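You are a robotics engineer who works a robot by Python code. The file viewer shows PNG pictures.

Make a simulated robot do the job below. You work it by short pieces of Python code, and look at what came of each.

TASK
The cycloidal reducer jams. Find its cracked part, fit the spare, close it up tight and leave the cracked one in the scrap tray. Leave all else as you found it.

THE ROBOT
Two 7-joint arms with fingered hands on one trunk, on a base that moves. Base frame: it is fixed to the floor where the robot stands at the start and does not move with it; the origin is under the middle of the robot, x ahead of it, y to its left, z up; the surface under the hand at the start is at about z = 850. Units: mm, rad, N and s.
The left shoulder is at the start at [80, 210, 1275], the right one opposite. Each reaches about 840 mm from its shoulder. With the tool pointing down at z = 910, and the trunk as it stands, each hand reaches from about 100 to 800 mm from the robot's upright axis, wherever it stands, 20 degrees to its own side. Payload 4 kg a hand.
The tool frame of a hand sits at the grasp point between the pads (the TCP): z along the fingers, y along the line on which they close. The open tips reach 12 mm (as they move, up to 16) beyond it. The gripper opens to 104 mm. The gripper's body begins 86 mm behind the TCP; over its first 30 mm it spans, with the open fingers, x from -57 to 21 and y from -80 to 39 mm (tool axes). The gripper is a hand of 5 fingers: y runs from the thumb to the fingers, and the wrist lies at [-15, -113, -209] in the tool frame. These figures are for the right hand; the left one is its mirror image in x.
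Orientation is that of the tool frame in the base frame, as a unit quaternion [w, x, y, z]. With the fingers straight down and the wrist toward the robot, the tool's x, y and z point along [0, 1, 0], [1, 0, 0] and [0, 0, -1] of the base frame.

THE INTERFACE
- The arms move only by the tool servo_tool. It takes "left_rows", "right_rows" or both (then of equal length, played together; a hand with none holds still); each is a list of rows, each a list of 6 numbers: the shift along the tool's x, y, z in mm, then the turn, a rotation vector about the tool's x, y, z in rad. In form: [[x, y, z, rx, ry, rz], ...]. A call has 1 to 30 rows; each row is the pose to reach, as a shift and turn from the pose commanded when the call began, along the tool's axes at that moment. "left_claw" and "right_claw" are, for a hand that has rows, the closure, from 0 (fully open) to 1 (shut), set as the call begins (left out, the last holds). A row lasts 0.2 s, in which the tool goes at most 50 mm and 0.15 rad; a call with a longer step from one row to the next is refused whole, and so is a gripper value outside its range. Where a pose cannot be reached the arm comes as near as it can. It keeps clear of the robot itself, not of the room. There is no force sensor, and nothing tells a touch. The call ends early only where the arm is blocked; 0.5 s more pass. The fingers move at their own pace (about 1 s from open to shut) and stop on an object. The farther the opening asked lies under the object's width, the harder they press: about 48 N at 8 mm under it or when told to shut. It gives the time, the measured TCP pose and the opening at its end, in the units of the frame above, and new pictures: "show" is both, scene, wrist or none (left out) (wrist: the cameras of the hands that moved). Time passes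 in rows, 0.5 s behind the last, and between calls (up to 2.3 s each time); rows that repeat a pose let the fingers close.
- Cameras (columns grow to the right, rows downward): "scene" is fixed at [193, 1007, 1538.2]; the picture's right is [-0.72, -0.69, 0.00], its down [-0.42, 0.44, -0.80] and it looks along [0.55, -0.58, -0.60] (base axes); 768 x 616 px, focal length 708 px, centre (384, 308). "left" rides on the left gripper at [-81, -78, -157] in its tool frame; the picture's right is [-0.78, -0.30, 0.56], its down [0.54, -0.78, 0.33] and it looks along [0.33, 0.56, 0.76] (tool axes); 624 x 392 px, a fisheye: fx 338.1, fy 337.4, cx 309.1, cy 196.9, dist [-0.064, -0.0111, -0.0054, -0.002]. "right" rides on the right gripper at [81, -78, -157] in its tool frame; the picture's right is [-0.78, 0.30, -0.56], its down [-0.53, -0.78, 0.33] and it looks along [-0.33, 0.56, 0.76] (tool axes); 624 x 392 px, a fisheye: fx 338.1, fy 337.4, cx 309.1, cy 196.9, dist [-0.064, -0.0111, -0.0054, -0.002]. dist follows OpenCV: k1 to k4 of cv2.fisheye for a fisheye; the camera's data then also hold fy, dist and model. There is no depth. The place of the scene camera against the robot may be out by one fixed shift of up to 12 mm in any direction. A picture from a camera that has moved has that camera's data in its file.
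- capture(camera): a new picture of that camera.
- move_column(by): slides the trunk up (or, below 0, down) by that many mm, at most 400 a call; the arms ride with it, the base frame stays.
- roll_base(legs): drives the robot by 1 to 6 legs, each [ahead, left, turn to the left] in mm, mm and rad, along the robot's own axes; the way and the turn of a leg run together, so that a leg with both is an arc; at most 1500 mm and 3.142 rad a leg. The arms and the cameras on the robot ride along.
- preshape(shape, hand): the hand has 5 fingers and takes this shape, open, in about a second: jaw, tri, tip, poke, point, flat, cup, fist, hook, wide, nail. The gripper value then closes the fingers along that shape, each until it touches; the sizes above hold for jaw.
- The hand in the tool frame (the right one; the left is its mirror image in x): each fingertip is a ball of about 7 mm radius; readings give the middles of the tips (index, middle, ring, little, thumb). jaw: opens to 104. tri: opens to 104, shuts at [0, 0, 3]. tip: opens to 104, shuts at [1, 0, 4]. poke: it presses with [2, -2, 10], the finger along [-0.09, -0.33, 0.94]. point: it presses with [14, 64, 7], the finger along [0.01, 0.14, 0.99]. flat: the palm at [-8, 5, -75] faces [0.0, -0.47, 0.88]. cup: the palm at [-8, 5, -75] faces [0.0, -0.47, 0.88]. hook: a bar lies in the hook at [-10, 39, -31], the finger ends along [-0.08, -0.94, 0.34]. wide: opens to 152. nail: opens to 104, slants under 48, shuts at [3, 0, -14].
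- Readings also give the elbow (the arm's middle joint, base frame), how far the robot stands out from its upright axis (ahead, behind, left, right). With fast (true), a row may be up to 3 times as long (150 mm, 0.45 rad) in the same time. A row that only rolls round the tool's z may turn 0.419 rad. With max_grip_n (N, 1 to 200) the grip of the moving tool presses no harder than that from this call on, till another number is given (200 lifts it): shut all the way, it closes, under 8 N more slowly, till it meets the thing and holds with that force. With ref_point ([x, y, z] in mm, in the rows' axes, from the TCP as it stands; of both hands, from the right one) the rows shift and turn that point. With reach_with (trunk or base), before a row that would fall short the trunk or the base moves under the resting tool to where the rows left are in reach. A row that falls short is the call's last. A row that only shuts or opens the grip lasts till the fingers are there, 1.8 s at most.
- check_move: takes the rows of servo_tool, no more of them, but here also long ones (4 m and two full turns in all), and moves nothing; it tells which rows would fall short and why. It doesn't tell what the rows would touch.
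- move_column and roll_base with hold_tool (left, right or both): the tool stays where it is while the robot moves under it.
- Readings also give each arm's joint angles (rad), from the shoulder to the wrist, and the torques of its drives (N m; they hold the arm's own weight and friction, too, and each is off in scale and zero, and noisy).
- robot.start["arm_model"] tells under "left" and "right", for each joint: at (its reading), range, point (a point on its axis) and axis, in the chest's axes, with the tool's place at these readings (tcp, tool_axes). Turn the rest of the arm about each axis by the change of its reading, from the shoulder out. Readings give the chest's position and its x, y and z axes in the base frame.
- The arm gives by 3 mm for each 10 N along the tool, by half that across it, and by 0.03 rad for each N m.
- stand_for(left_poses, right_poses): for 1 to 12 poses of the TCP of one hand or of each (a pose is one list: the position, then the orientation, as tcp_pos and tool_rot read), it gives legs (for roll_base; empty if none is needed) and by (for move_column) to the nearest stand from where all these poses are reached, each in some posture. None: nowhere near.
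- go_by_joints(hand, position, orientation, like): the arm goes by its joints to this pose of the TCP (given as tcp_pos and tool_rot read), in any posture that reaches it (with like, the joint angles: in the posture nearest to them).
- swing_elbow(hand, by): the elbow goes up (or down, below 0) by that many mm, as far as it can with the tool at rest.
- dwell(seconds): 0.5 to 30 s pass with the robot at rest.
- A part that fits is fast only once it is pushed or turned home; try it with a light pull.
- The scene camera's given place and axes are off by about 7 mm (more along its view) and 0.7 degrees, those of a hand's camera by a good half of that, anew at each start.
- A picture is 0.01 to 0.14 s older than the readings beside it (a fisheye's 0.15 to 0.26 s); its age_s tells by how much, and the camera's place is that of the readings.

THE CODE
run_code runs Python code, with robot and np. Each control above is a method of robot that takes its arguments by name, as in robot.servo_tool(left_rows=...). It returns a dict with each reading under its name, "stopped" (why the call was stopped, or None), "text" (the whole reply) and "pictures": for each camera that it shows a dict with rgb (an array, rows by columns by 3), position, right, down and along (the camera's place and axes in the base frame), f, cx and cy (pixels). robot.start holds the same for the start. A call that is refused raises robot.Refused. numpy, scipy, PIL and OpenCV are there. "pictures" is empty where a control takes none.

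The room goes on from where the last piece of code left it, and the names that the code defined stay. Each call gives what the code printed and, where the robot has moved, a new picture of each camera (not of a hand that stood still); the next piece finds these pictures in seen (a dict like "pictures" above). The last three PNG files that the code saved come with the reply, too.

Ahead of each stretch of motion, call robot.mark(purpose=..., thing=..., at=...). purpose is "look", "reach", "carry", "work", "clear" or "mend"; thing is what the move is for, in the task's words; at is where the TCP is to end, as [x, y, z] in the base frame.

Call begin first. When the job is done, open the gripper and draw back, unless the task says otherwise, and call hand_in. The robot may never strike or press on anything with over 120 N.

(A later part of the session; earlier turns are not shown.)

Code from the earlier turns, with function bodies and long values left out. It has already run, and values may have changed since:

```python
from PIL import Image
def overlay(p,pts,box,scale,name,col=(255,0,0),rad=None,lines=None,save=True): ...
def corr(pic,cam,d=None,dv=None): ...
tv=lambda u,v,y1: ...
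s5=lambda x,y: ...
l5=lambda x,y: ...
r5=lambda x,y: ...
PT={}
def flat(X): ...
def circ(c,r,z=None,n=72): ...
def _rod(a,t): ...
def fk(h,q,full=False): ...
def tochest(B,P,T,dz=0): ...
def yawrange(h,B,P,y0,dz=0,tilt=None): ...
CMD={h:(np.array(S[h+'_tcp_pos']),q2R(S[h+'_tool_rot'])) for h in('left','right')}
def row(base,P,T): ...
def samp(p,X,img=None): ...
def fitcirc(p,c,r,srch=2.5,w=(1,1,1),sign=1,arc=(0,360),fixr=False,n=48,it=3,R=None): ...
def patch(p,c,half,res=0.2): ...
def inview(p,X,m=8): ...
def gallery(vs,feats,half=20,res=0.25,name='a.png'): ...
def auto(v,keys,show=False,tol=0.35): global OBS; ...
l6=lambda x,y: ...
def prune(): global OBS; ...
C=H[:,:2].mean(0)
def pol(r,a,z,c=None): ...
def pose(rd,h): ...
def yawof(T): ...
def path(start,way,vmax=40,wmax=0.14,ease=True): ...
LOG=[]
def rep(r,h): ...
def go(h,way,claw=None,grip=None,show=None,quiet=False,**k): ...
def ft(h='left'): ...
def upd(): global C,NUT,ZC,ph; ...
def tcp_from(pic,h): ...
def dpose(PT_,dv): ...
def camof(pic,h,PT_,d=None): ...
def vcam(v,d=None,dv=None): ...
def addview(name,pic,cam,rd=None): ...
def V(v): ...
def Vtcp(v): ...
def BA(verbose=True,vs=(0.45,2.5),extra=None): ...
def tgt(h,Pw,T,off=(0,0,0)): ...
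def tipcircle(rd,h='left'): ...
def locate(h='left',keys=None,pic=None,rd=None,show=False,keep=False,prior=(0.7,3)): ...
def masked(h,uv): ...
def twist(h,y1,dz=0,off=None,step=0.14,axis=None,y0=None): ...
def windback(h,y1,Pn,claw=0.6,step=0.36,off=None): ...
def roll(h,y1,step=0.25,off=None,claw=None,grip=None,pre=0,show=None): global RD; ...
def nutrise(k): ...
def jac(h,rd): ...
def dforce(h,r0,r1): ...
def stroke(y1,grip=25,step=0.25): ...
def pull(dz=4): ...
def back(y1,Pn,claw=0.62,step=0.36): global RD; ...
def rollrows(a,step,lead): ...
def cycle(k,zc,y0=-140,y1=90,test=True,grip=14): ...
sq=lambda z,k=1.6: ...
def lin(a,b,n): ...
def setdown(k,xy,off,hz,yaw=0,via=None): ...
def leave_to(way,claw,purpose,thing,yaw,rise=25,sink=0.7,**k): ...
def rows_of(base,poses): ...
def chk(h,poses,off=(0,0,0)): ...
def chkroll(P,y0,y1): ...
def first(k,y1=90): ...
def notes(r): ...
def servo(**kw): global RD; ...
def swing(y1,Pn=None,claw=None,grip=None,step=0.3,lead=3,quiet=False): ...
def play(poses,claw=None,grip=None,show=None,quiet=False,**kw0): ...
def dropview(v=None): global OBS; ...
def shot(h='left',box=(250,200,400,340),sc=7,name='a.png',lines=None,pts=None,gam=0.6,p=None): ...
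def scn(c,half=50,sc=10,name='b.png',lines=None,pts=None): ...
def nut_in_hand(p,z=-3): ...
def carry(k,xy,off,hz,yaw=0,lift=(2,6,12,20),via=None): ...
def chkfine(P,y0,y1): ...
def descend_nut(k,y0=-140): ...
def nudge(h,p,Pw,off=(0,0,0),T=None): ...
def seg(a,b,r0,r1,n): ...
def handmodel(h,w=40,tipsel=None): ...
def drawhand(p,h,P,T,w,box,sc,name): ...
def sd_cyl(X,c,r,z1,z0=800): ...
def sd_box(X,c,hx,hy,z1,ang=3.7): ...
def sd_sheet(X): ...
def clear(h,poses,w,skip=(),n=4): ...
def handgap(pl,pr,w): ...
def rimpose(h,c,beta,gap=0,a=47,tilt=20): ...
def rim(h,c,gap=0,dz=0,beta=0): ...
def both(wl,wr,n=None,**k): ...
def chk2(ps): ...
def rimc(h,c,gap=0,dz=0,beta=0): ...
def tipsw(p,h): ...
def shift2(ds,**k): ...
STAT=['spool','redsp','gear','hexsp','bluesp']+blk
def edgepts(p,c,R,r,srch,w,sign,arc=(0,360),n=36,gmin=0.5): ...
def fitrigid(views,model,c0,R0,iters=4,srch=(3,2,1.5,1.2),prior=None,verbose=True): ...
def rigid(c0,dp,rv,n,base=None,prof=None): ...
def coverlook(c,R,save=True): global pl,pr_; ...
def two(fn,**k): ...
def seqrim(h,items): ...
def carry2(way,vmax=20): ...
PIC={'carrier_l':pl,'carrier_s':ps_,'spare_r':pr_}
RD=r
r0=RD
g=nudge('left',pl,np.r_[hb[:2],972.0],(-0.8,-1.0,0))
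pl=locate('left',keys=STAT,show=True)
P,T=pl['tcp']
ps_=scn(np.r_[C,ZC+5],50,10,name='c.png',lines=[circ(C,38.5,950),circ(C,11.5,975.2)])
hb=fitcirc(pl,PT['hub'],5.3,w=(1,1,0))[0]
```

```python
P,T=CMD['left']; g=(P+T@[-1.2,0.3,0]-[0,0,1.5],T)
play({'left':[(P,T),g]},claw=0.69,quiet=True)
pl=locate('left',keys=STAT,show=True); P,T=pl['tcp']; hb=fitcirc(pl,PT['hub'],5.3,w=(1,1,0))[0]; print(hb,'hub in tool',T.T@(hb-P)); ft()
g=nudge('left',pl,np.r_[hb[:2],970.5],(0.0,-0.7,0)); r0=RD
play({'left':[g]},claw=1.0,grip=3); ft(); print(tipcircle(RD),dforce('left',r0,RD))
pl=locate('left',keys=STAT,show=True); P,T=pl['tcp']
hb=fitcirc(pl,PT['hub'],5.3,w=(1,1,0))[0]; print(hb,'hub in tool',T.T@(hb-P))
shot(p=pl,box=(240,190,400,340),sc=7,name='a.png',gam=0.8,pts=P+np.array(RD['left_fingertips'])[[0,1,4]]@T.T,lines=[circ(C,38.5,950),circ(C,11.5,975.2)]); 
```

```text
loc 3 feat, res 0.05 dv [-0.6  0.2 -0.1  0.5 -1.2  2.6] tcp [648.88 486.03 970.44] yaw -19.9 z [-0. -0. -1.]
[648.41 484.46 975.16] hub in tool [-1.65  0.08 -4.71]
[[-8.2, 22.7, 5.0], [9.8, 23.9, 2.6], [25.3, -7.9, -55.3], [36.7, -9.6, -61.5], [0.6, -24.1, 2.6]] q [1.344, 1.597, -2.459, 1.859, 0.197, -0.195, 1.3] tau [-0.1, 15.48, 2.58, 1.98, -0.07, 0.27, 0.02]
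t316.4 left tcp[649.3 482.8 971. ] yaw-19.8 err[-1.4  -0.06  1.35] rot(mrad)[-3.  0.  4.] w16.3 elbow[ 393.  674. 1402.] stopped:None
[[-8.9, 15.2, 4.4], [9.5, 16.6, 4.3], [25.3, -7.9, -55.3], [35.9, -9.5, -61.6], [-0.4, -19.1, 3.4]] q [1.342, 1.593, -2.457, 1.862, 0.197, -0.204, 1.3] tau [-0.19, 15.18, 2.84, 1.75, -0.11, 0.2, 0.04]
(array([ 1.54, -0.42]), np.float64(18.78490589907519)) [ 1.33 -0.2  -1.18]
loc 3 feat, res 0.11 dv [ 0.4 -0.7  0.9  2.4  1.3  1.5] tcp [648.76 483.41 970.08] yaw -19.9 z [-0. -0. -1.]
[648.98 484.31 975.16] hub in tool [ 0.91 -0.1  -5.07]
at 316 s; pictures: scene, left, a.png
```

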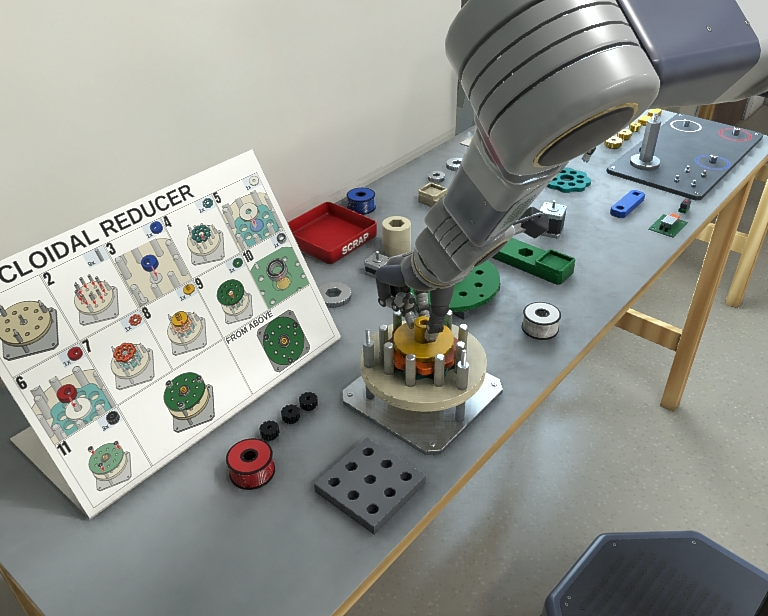

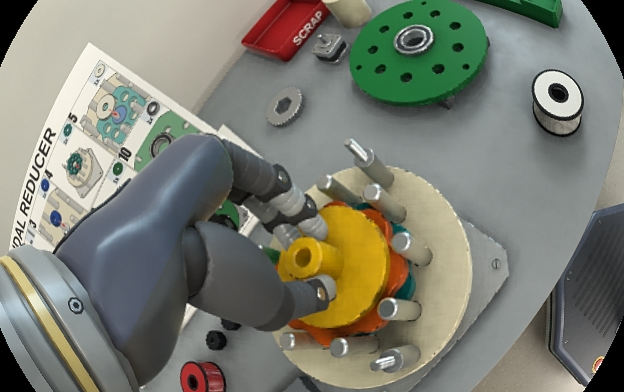

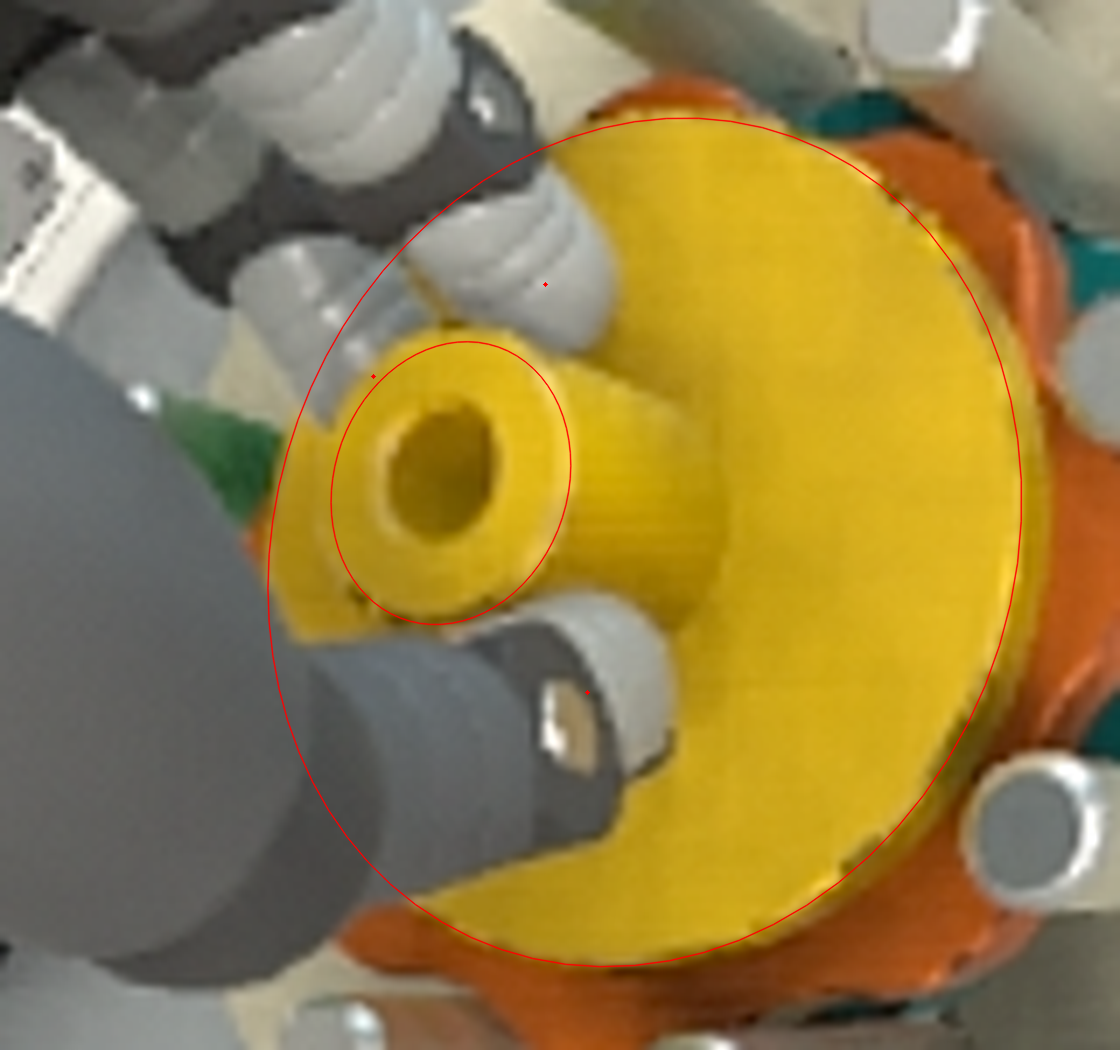

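```python
import inspect
pl=locate('left',keys=STAT,show=False)
print(pl['tcp'][0])
Image.fromarray(pl['rgb']).resize((1248,784),Image.LANCZOS).save('l.png')
scn((C[0],C[1],940),60,7,'s.png')
ft('left')
```

```text
[648.77 483.41 970.1 ]
[[-8.9, 15.2, 4.4], [9.5, 16.6, 4.3], [25.3, -7.9, -55.3], [35.9, -9.5, -61.6], [-0.4, -19.1, 3.4]] q [1.342, 1.593, -2.457, 1.862, 0.197, -0.204, 1.3] tau [-0.19, 15.18, 2.84, 1.75, -0.11, 0.2, 0.04]
at 316 s; pictures: l.png, s.png
```

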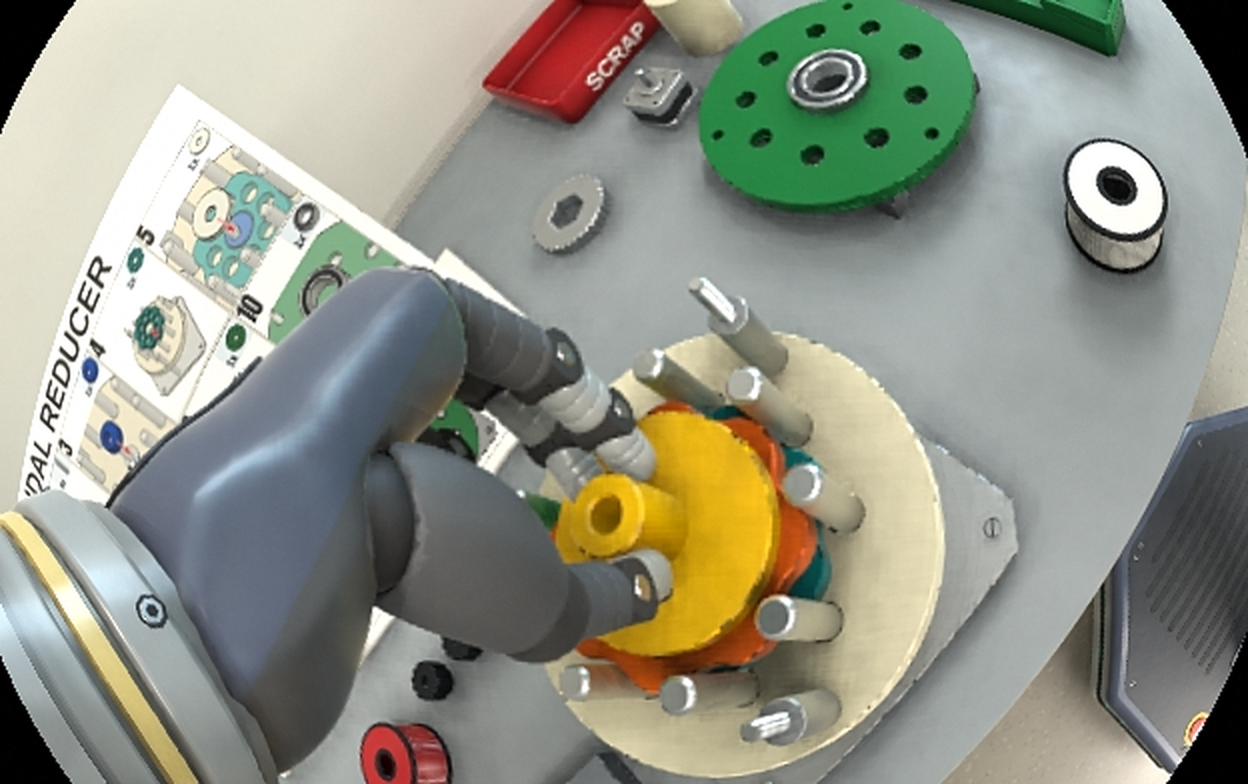

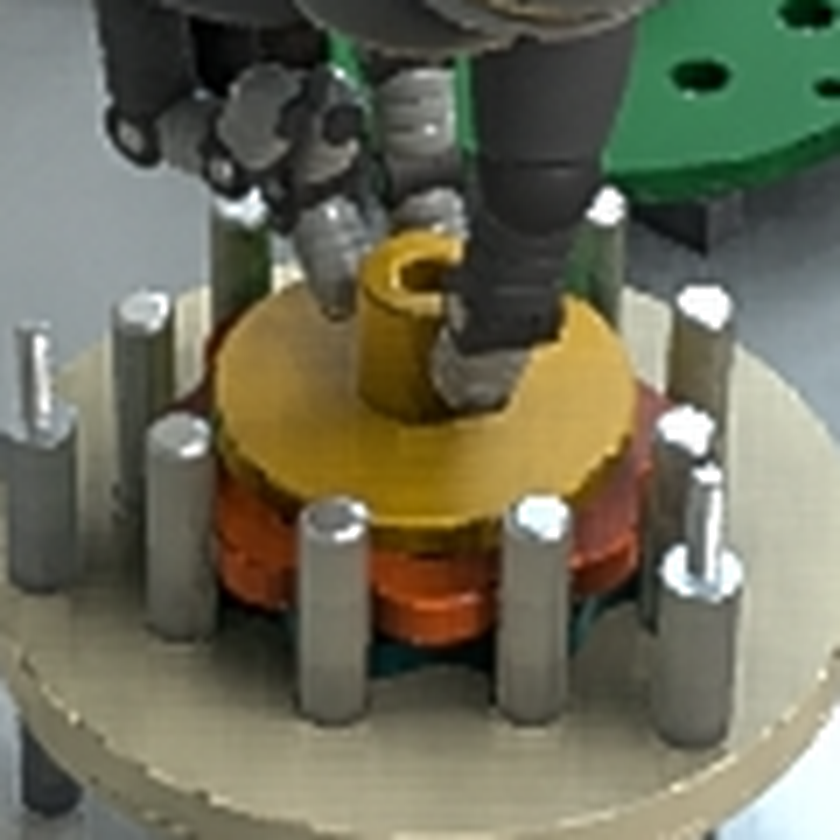

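```python
PIC['car_grip_l']=pl
PIC['car_grip_s']=corr(robot.capture(camera='scene')['pictures']['scene'],'scene')
CAR_GRIP=(CMD['left'][0].copy(),CMD['left'][1].copy())
r0=dict(RD)
P,T=CMD['left']
robot.mark(purpose='carry',thing='yellow carrier',at=[600,790,905])
play({'left':[(P+[0,0,3],T),(P+[0,0,7],T),(P+[0,0,11],T),(P+[0,0,11],T)]})
print(dforce('left',r0,RD)); ft('left')
pl=locate('left',keys=STAT,show=True)
shot(p=pl,box=(240,170,440,370),sc=5,name='a.png',lines=[circ((C[0],C[1],961),38.5),circ((C[0],C[1],986.2),12.5)],gam=0.8)
scn((C[0],C[1],945),60,7,'s.png',lines=[circ((C[0],C[1],961),38.5),circ((C[0],C[1],986.2),12.5)])
```

```text
t317.8 left tcp[650.6 483.6 983.8] yaw-19.8 err[-0.1   0.74  3.15] rot(mrad)[-2. -1.  4.] w13.2 elbow[ 396.  674. 1417.] stopped:None
[  0.71  -2.25 -10.14]
[[-7.5, 11.0, 4.3], [8.5, 9.3, 4.2], [25.0, -5.7, -61.2], [37.4, -6.8, -66.1], [-1.0, -15.6, 2.4]] q [1.335, 1.644, -2.449, 1.892, 0.223, -0.199, 1.311] tau [-0.47, 12.12, 0.77, 1.9, 0.13, 0.25, 0.02]
loc 3 feat, res 0.07 dv [-0.1 -0.7  0.   2.2  0.6  1.7] tcp [649.94 483.77 983.78] yaw -19.9 z [-0. -0. -1.]
at 319 s; pictures: scene, left, a.png, s.png
```

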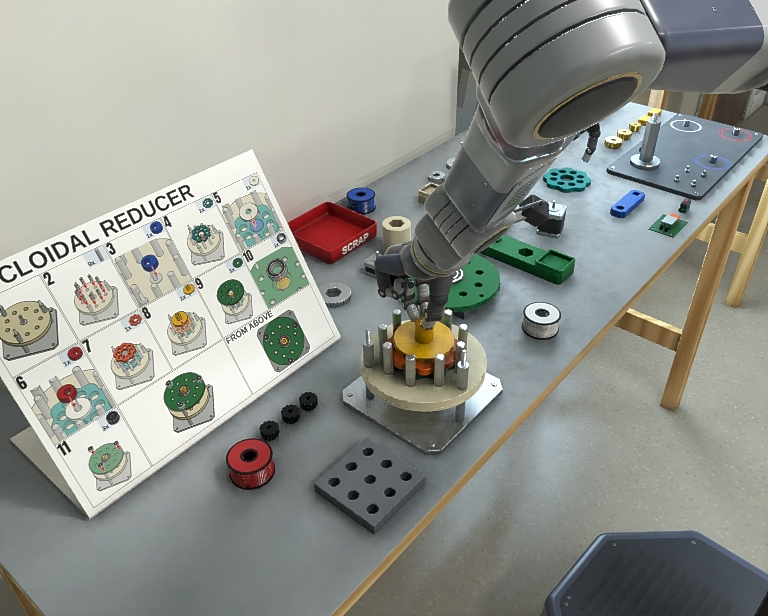

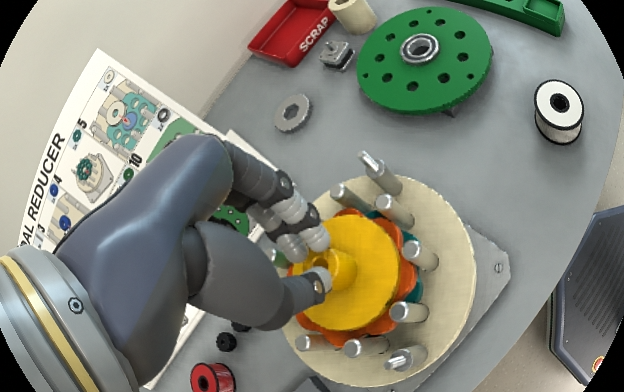

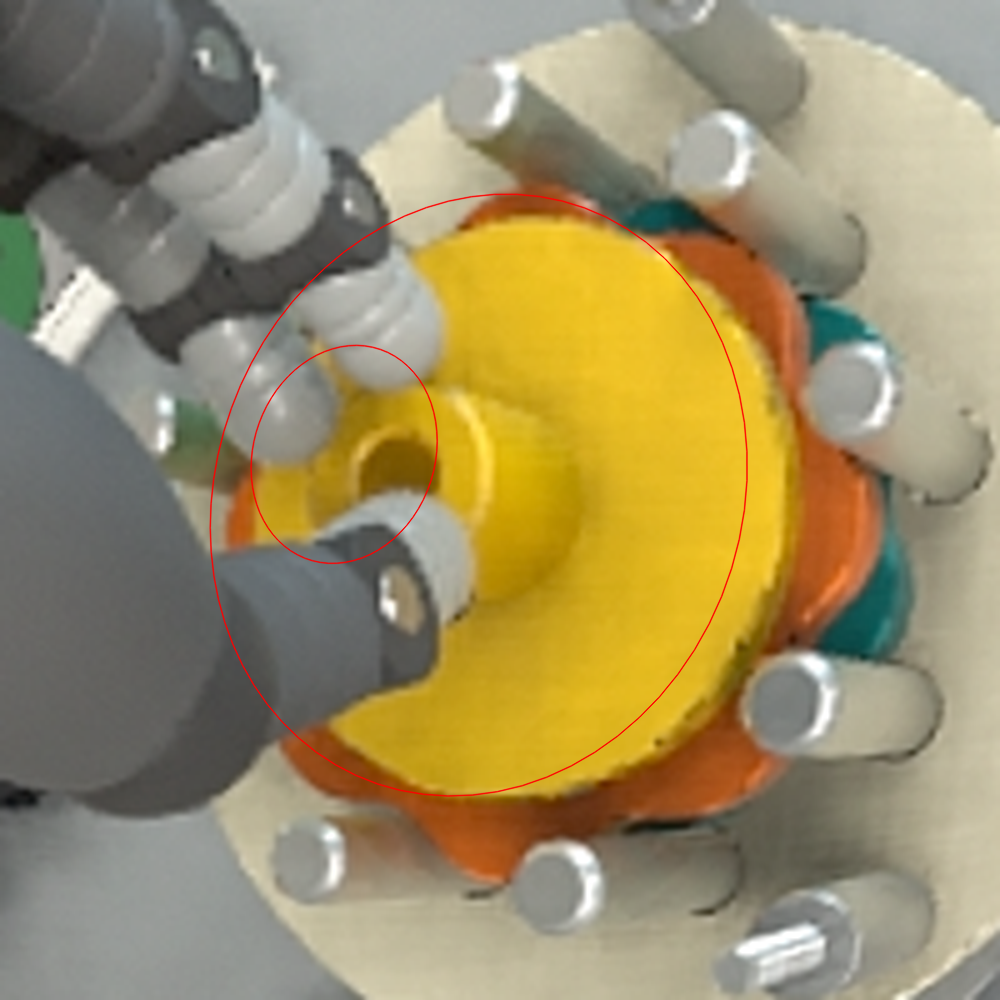

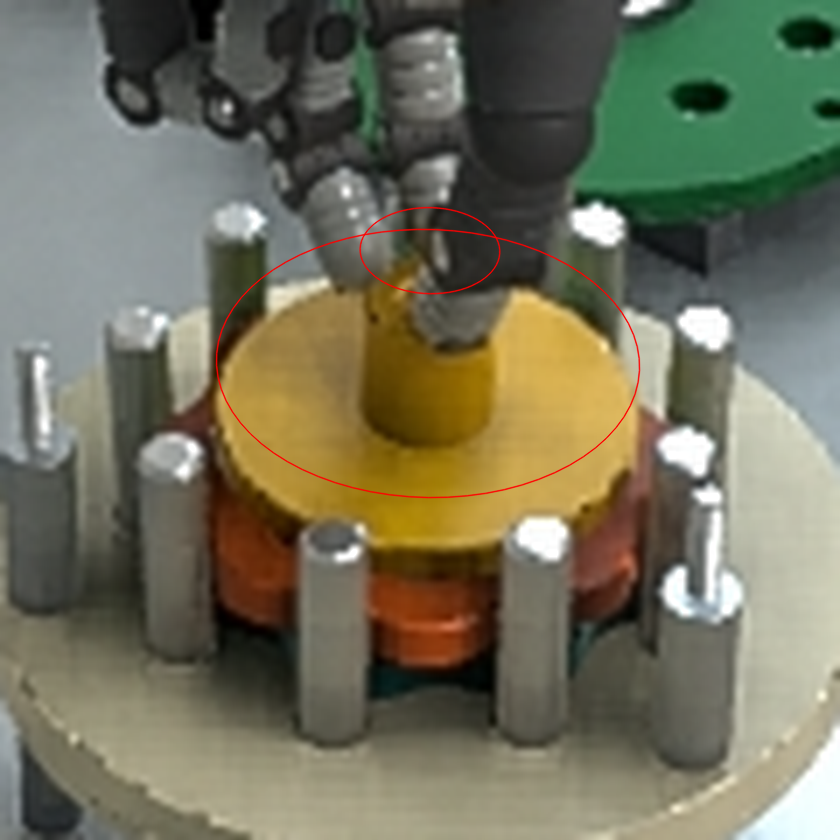

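```python
L=[l for l in LOG if l[0]=='left'][-26:]
prev=None
for h,(P,T),r in L:
    Pm,Tm=pose(r,'left')
    f=dforce('left',prev,r).round(1) if prev is not None else None
    t=np.array(r['left_fingertips'])
    print('%.1f'%r['t'],r['left_shape'],'cmd',P.round(1),'yaw%.0f'%yawof(T),'err',(Pm-P).round(1),'w',r['left_width'],'tips',t[[0,1,4]].tolist(),'dF',f)
    prev=r
```

```text
272.0 tip cmd [649.7 569.6 960.2] yaw-1 err [-0.1  0.2  0.9] w 70.7 tips [[-0.5, 43.8, 4.3], [9.0, -2.8, -47.6], [-0.2, -43.7, 2.6]] dF None
273.2 tip cmd [649.7 562.5 959.2] yaw-1 err [-0.   0.6  1.1] w 71.6 tips [[-0.5, 43.8, 4.3], [9.0, -2.8, -47.6], [-0.5, -44.9, 2.2]] dF [-0.9 -0.5  1.4]
274.0 tip cmd [649.7 558.5 959.7] yaw-1 err [-0.3  2.4  1.2] w 76.2 tips [[0.7, 45.7, 3.7], [9.0, -2.8, -47.6], [1.6, -45.4, 3.3]] dF [-0.7 -2.1 -0.2]
275.9 tip cmd [649.7 554.  968.7] yaw-1 err [-3.1  7.8 -2.9] w 60.2 tips [[1.9, 33.3, 3.6], [8.1, -2.6, -51.4], [0.8, -42.0, 2.0]] dF [ 5.7 -9.1 -0.1]
277.3 tip cmd [650. 554. 973.] yaw-1 err [-1.4  0.6  0.2] w 76.7 tips [[-0.2, 46.3, 4.3], [7.7, -3.8, -46.9], [0.3, -45.5, 2.8]] dF [-5.3 10.8  1.6]
279.1 tip cmd [649.2 566.1 953.5] yaw-1 err [0.2 0.4 0.9] w 75.8 tips [[0.2, 43.8, 3.9], [7.7, -3.8, -46.9], [0.3, -45.5, 2.8]] dF [-1.2  2.2  2.1]
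280.4 tip cmd [649.2 556.6 953.5] yaw-1 err [-1.2  3.2 -0.7] w 74.5 tips [[0.3, 43.8, 4.0], [7.7, -3.8, -46.9], [1.4, -46.5, 3.4]] dF [ 3.1 -6.2 -5.2]
281.9 tip cmd [649.2 555.1 961.5] yaw-1 err [-1.1  3.3 -0.2] w 74.6 tips [[0.0, 44.4, 5.3], [7.7, -3.8, -46.9], [0.9, -45.8, 3.3]] dF [-1.9  0.2  3.1]
284.1 tip cmd [ 649.2  555.1 1003. ] yaw-1 err [-0.7  3.3 -0.6] w 73.5 tips [[0.0, 44.4, 5.3], [7.7, -3.8, -46.9], [-0.5, -45.4, 2.7]] dF [ 2.4 -0.4 -2. ]
288.3 tip cmd [782.9 342.5 878.6] yaw-1 err [-2.1  2.8 -1.6] w 72.3 tips [[0.0, 44.4, 5.3], [7.7, -3.8, -46.9], [-0.5, -45.4, 2.7]] dF [0.7 0.5 2.9]
289.8 tip cmd [782.9 342.8 865.1] yaw-1 err [-0.7  2.7 -0.4] w 77.1 tips [[0.0, 44.4, 5.3], [7.7, -3.8, -46.9], [-0.5, -45.4, 2.7]] dF [-1.3  0.2  1.1]
291.8 tip cmd [782.9 355.8 893.1] yaw-1 err [ 0.6 -1.3  0.2] w 74.4 tips [[0.0, 44.4, 5.3], [7.7, -3.8, -46.9], [-0.5, -45.4, 2.7]] dF [ 1.8  4.9 -0.6]
295.9 tip cmd [648.2 484.4 998. ] yaw-20 err [ 0.6 -0.4  1.4] w 43.2 tips [[-0.6, 29.1, 4.6], [8.9, -4.1, -46.7], [0.8, -29.2, 2.9]] dF [-0.5 -1.  -1.7]
297.1 tip cmd [648.6 484.6 967.3] yaw-20 err [-0.8  1.   0.8] w 43.2 tips [[-0.6, 29.1, 4.6], [8.9, -4.1, -46.7], [0.8, -29.2, 2.9]] dF [ 1.  -0.4 -2.2]
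299.0 tip cmd [648.6 484.6 967.3] yaw-20 err [1.7 4.7 2.8] w 17.6 tips [[-1.1, 10.3, 3.7], [9.2, -3.1, -52.3], [1.6, -12.5, 0.5]] dF [-0.8 -6.1 -7.6]
301.6 tip cmd [ 648.6  484.6 1022.3] yaw-20 err [1.4 0.6 0.9] w 0.0 tips [[-6.7, 2.1, 4.0], [7.8, -4.1, -52.9], [-0.2, -4.2, 2.7]] dF [3.8 5.1 4.2]
304.5 tri cmd [651.1 482.6 967.3] yaw-20 err [-1.6  0.6  0.6] w 43.9 tips [[-8.9, 30.2, 3.8], [10.0, 28.5, 3.9], [-0.3, -29.4, 2.8]] dF [-4.3  1.6  8. ]
306.4 tri cmd [651.1 482.6 967.3] yaw-20 err [-1.   1.1  1.6] w 15.8 tips [[-7.9, 9.7, 2.7], [9.4, 14.5, 4.4], [-2.7, -14.4, 2.5]] dF [ 3.4 -0.8 -6.8]
308.0 tri cmd [651.8 483.2 979.3] yaw-20 err [-0.8  1.2  1.9] w 11.5 tips [[-7.9, 9.6, 4.6], [9.4, 14.5, 4.4], [-1.7, -14.0, 3.0]] dF [-1.5 -0.2  3.8]
309.1 tri cmd [651.8 483.2 970.3] yaw-20 err [-1.9 -1.1  1.9] w 10.5 tips [[-8.2, 7.5, 3.4], [9.2, 12.5, 3.8], [-2.0, -13.8, 3.2]] dF [ 1.4  2.6 -1.2]
311.0 tri cmd [651.7 484.2 965.8] yaw-20 err [0.1 0.5 1.3] w 43.1 tips [[-8.7, 27.6, 3.5], [8.4, 27.7, 2.8], [0.2, -29.4, 3.0]] dF [-2.7 -2.1  2.8]
311.8 tri cmd [650.6 485.9 971.1] yaw-20 err [0.1 1.1 0.4] w 43.1 tips [[-8.7, 27.6, 3.5], [8.4, 27.7, 2.8], [0.2, -29.4, 3.0]] dF [ 1.8 -0.9 -3.3]
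313.6 tri cmd [650.6 485.9 971.1] yaw-20 err [-0.3  1.2  1. ] w 15.3 tips [[-8.1, 14.2, 3.5], [9.2, 11.8, 3.1], [1.2, -13.4, 1.8]] dF [-0.1 -1.3 -0.2]
315.7 tri cmd [650.5 484.7 969.6] yaw-20 err [-1.6  2.   0.7] w 31.0 tips [[-8.2, 22.7, 5.0], [9.8, 23.9, 2.6], [0.6, -24.1, 2.6]] dF [-1.6  2.2  2.9]
316.4 tri cmd [650.7 482.9 969.7] yaw-20 err [-1.4 -0.1  1.3] w 16.3 tips [[-8.9, 15.2, 4.4], [9.5, 16.6, 4.3], [-0.4, -19.1, 3.4]] dF [ 1.3 -0.2 -1.2]
317.8 tri cmd [650.7 482.9 980.7] yaw-20 err [-0.1  0.7  3.1] w 13.2 tips [[-7.5, 11.0, 4.3], [8.5, 9.3, 4.2], [-1.0, -15.6, 2.4]] dF [  0.7  -2.3 -10.1]
at 319 s; pictures: none, as the robot has not moved
```

```python
print(list(PIC.keys()))
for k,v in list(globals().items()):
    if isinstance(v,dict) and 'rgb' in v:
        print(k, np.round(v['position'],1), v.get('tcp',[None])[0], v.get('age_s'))
import os,time
for f in sorted(os.listdir('.'),key=os.path.getmtime)[-15:]: print(f,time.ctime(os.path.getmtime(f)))
# nut grips for comparison
L=[l for l in LOG if l[0]=='left' and l[2]['left_shape']=='tri' and l[2]['t']<260]
for h,(P,T),r in L[::6]:
    c,rr=tipcircle(r); print('%.0f'%r['t'],r['left_width'],c.round(1),round(rr,1),end=' | ')
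p=PIC['car_grip_l']; P,T=p['tcp']
tips=np.array([[-8.9, 15.2, 4.4], [9.5, 16.6, 4.3],[-0.4, -19.1, 3.4]])
g=dict(p); g['rgb']=(255*(p['rgb']/255.)**0.8).astype(np.uint8)
overlay(g,[P+T@t for t in tips],(260,195,370,315),9,'a.png',rad=7,lines=[circ((C[0],C[1],975.2),12.5),circ((C[0],C[1],966),12.5),circ((C[0],C[1],950),12.5)])
```

```text
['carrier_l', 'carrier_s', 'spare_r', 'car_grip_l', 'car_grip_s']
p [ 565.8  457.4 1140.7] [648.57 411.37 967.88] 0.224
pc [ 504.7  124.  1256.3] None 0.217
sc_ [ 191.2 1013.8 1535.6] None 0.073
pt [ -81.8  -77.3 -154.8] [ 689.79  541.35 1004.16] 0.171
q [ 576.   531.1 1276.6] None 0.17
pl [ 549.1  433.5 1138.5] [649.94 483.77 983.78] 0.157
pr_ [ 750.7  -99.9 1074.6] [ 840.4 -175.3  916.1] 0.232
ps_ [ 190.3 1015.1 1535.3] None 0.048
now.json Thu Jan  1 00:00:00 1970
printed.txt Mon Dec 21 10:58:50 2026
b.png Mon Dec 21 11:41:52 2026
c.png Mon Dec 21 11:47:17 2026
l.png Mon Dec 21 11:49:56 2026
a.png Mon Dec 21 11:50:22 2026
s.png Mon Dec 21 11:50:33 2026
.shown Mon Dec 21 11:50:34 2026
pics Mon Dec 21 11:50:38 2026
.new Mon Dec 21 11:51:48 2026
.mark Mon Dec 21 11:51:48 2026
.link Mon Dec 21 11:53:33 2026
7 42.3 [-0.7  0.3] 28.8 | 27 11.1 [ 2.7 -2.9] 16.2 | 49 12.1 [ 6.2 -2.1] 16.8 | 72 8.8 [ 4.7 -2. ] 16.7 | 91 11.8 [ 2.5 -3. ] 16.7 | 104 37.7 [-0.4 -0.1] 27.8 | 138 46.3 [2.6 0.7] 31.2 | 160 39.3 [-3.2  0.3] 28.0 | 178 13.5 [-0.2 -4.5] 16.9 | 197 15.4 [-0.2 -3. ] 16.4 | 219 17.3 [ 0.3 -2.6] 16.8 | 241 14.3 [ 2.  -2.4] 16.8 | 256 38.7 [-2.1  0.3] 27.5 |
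at 319 s; pictures: a.png
```

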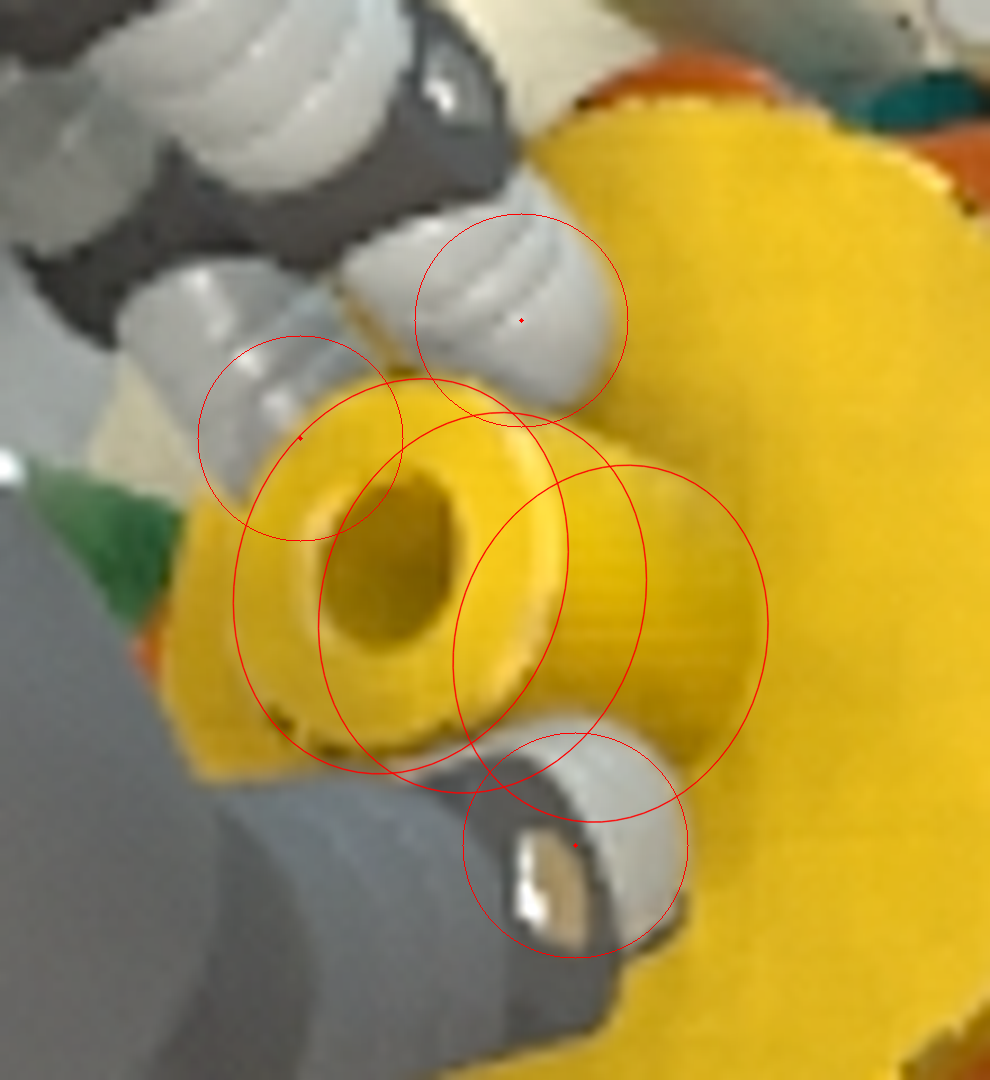

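View c.png

```text
The path c.png is not an absolute path, it should start with `/`. Maybe you meant /c.png?
```

```python
print(os.getcwd())
Image.open('c.png').save('c2.png')
```

```text
/workdir/runs/start0
at 319 s; pictures: c2.png
```

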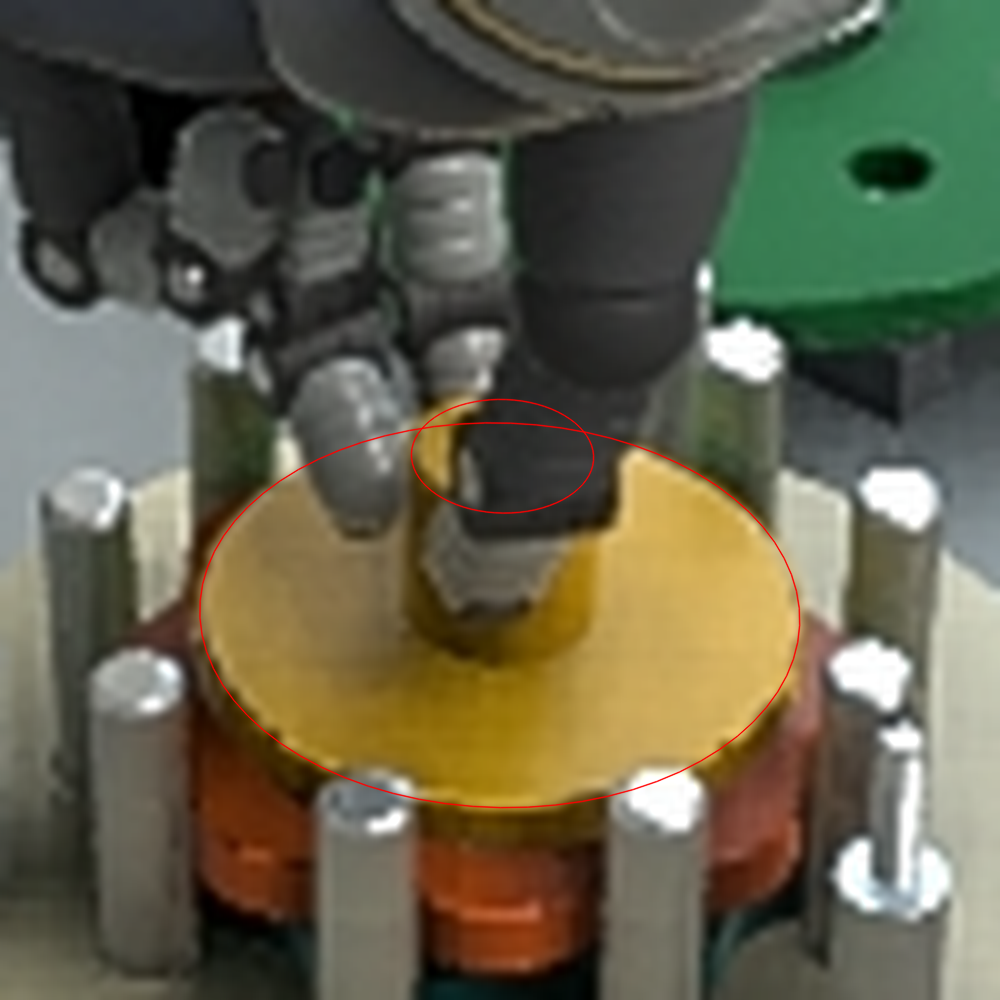

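```python
P,T=CAR_GRIP
Pg=P+[0.2,0.3,-3.5]
robot.mark(purpose='mend',thing='yellow carrier',at=list(Pg))
Pn=CMD['left'][0]
play({'left':[(Pn,T),(Pn-[0,0,0.5],T),(Pg+[0,0,6],T),(Pg,T)]},claw=0.66,grip=8)
pl=locate('left',keys=STAT,show=True)
Pm,Tm=pl['tcp']; print('hub in tool',Tm.T@(np.r_[C[:2],Pm[2]]-Pm)); ft('left')
shot(p=pl,box=(240,170,440,370),sc=5,name='a.png',lines=[circ((C[0],C[1],950),38.5),circ((C[0],C[1],975.2),12.5)],gam=0.8)
```

```text
t321.6 left tcp[649.1 483.  966.1] yaw-19.8 err[-1.8  -0.16 -0.05] rot(mrad)[-1.  2.  4.] w33.7 elbow[ 397.  674. 1397.] stopped:None
loc 3 feat, res 0.12 dv [ 0.   0.  -1.6 -0.2  1.   0.6] tcp [649.16 483.03 967.73] yaw -19.8 z [-0. -0. -1.]
hub in tool [ 0.99 -1.35  0.  ]
[[-8.9, 24.9, 4.0], [9.2, 25.5, 5.0], [25.1, -6.6, -56.1], [36.6, -8.8, -61.7], [-0.1, -25.5, 2.6]] q [1.342, 1.58, -2.457, 1.854, 0.197, -0.206, 1.29] tau [-0.36, 14.89, 2.89, 1.84, -0.13, 0.2, 0.01]
at 322 s; pictures: scene, left, a.png
```

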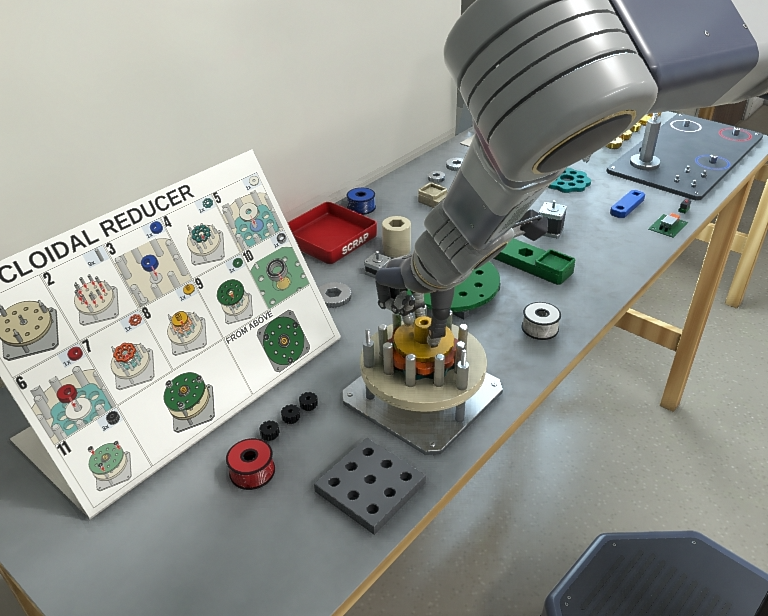

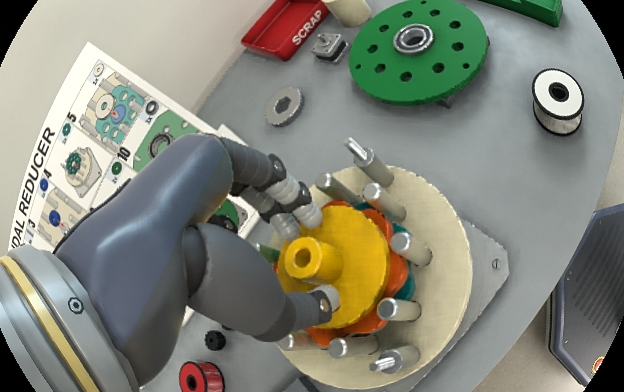

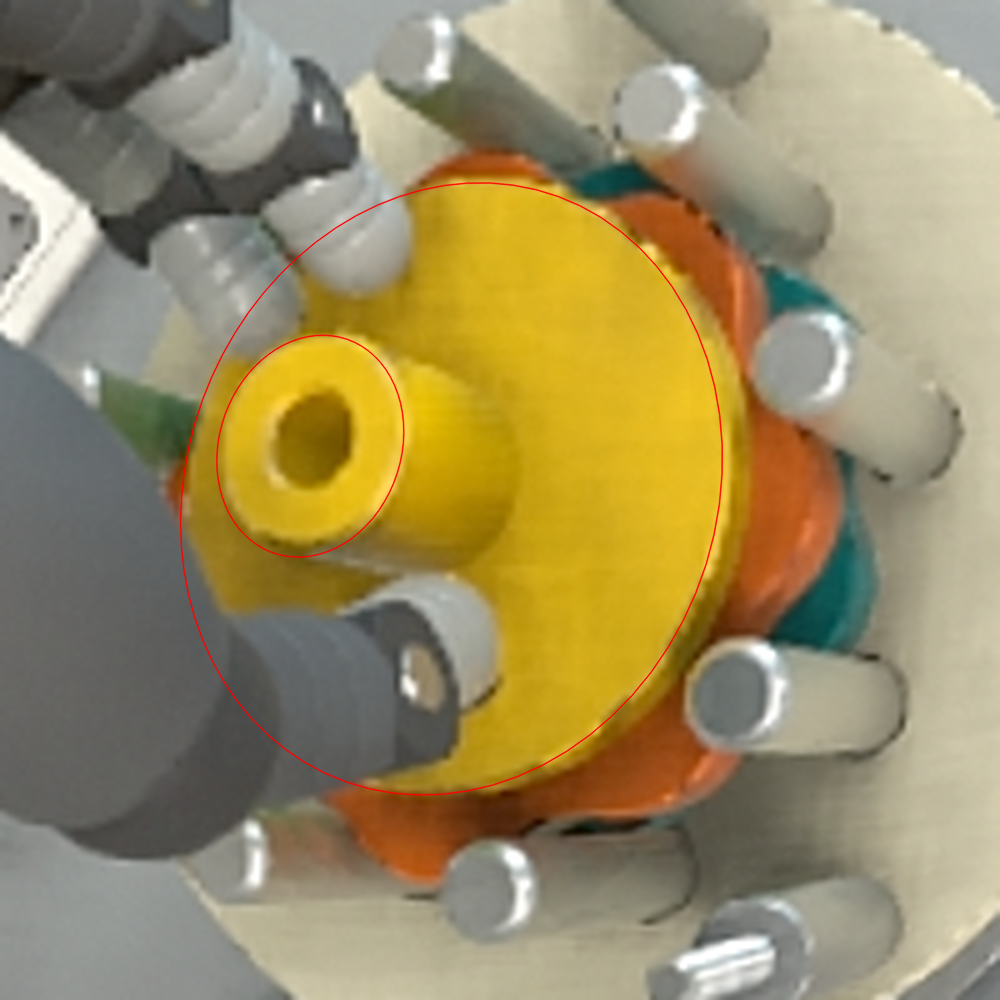

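```python
P,T=CMD['left']
play({'left':[(P+[0,0,-0.5],T)]},claw=1.0,grip=7)
ft('left'); print(tipcircle(RD))
pl=locate('left',keys=STAT,show=True)
Pm,Tm=pl['tcp']; print('hub in tool',Tm.T@(np.r_[C[:2],Pm[2]]-Pm))
shot(p=pl,box=(260,195,370,315),sc=8,name='a.png',lines=[circ((C[0],C[1],950),12.5),circ((C[0],C[1],975.2),12.5)],gam=0.8)
scn((C[0],C[1],955),40,11,'s.png',lines=[circ((C[0],C[1],950),38.5),circ((C[0],C[1],975.2),12.5)])
```

```text
t322.9 left tcp[649.5 482.6 965.9] yaw-19.8 err[-1.4  -0.56  0.25] rot(mrad)[-3.  0.  4.] w14.7 elbow[ 398.  674. 1399.] stopped:None
[[-9.1, 11.4, 3.5], [8.1, 12.7, 4.8], [25.1, -6.6, -56.1], [35.9, -8.3, -62.0], [-0.4, -20.2, 2.6]] q [1.344, 1.578, -2.457, 1.854, 0.195, -0.206, 1.29] tau [0.47, 14.8, 2.26, 2.09, -0.18, 0.22, -0.04]
(array([ 0.63, -2.92]), np.float64(17.312316836154366))
loc 3 feat, res 0.11 dv [ 0.4  0.2 -0.4  0.7  3.1  1.4] tcp [649.83 482.92 966.31] yaw -19.9 z [-0.  0. -1.]
hub in tool [ 0.86 -2.03  0.  ]
at 323 s; pictures: scene, left, a.png, s.png
```

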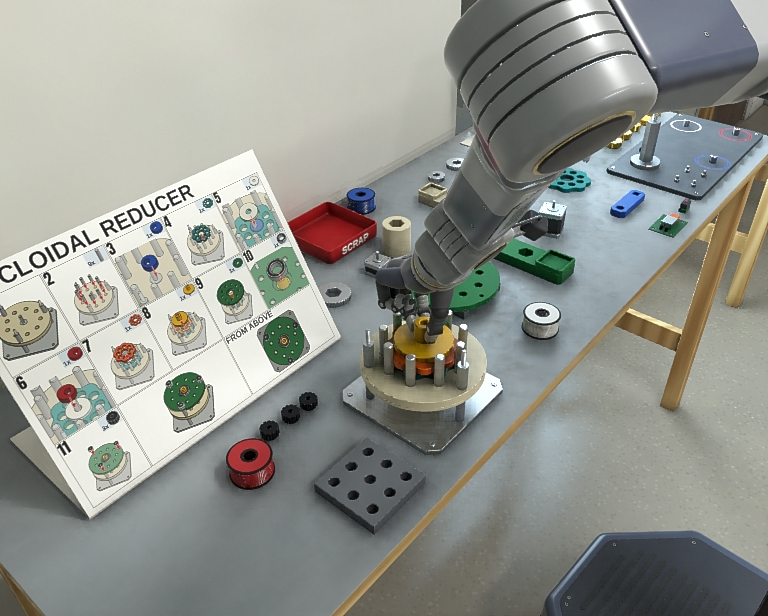

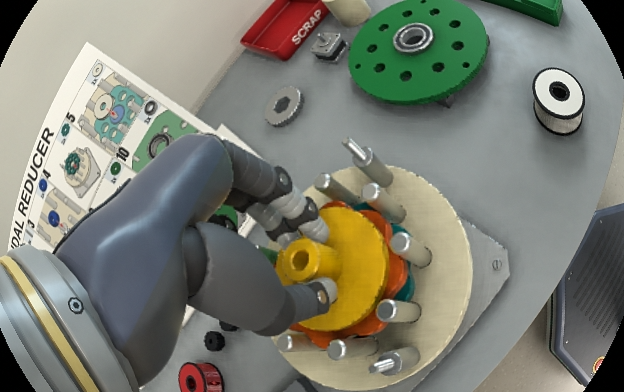

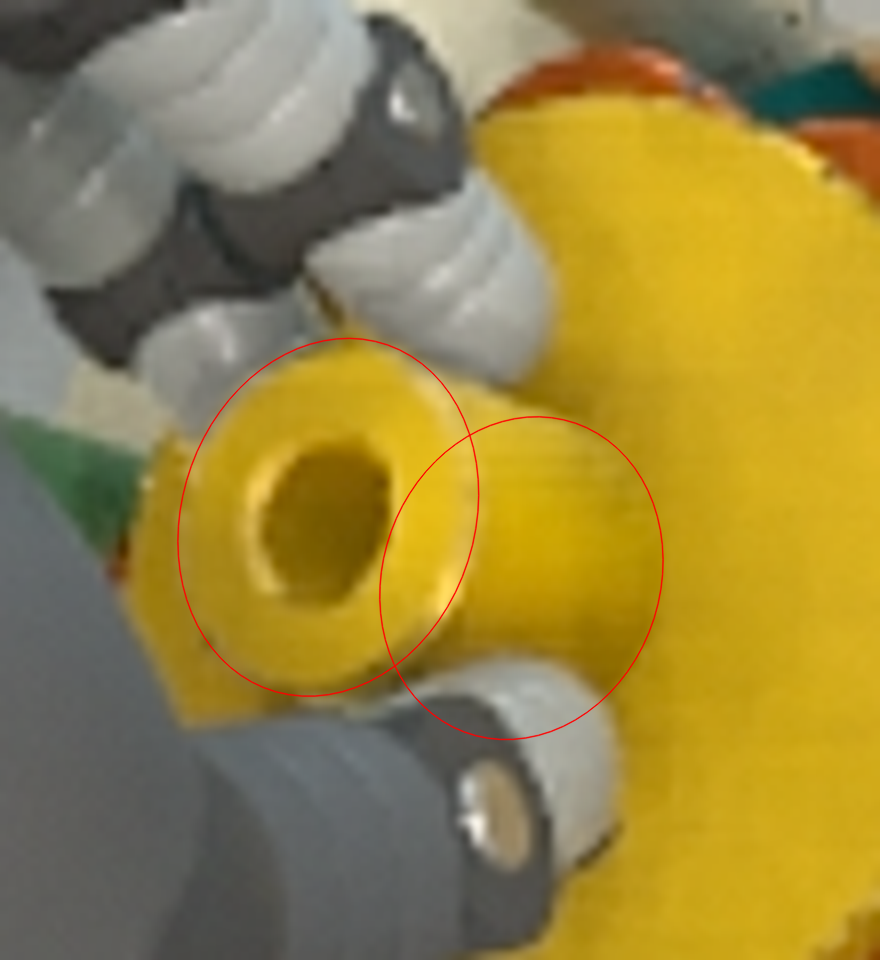

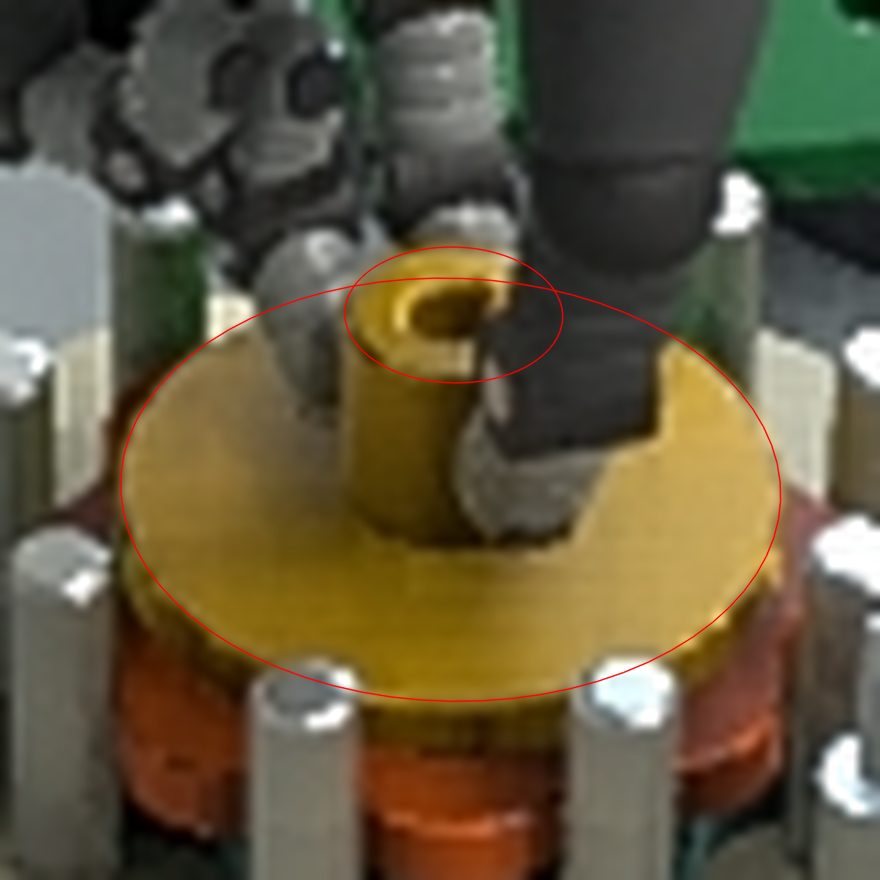

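```python
CAR_GRIP=(CMD['left'][0].copy(),CMD['left'][1].copy()); PIC['car_grip_l']=pl
r0=dict(RD); P,T=CMD['left']
robot.mark(purpose='carry',thing='yellow carrier',at=[600,790,905])
play({'left':[(P+[0,0,3],T),(P+[0,0,8],T),(P+[0,0,8],T)]})
print(dforce('left',r0,RD)); ft('left'); print(tipcircle(RD))
pl=locate('left',keys=STAT,show=True)
shot(p=pl,box=(240,170,440,370),sc=5,name='a.png',lines=[circ((C[0],C[1],958),38.5),circ((C[0],C[1],983.2),12.5)],gam=0.8)
scn((C[0],C[1],950),50,9,'s.png',lines=[circ((C[0],C[1],958),38.5),circ((C[0],C[1],983.2),12.5)])
```

```text
t324.1 left tcp[650.4 483.4 974.7] yaw-19.8 err[-0.5   0.24  1.05] rot(mrad)[-3.  0.  4.] w14.0 elbow[ 395.  673. 1405.] stopped:None
[ 0.75 -0.2   0.84]
[[-8.3, 7.5, 2.7], [8.4, 12.0, 5.1], [24.8, -5.7, -64.3], [36.3, -6.4, -68.8], [-1.1, -15.9, 1.4]] q [1.339, 1.611, -2.452, 1.871, 0.215, -0.202, 1.297] tau [-0.18, 15.49, 2.7, 1.93, -0.12, 0.3, 0.03]
(array([ 3.16, -1.78]), np.float64(14.745700064638571))
loc 3 feat, res 0.04 dv [ 0.2 -0.6  0.   0.8  1.7  0.8] tcp [649.86 483.8  974.66] yaw -19.8 z [-0. -0. -1.]
at 324 s; pictures: scene, left, a.png, s.png
```

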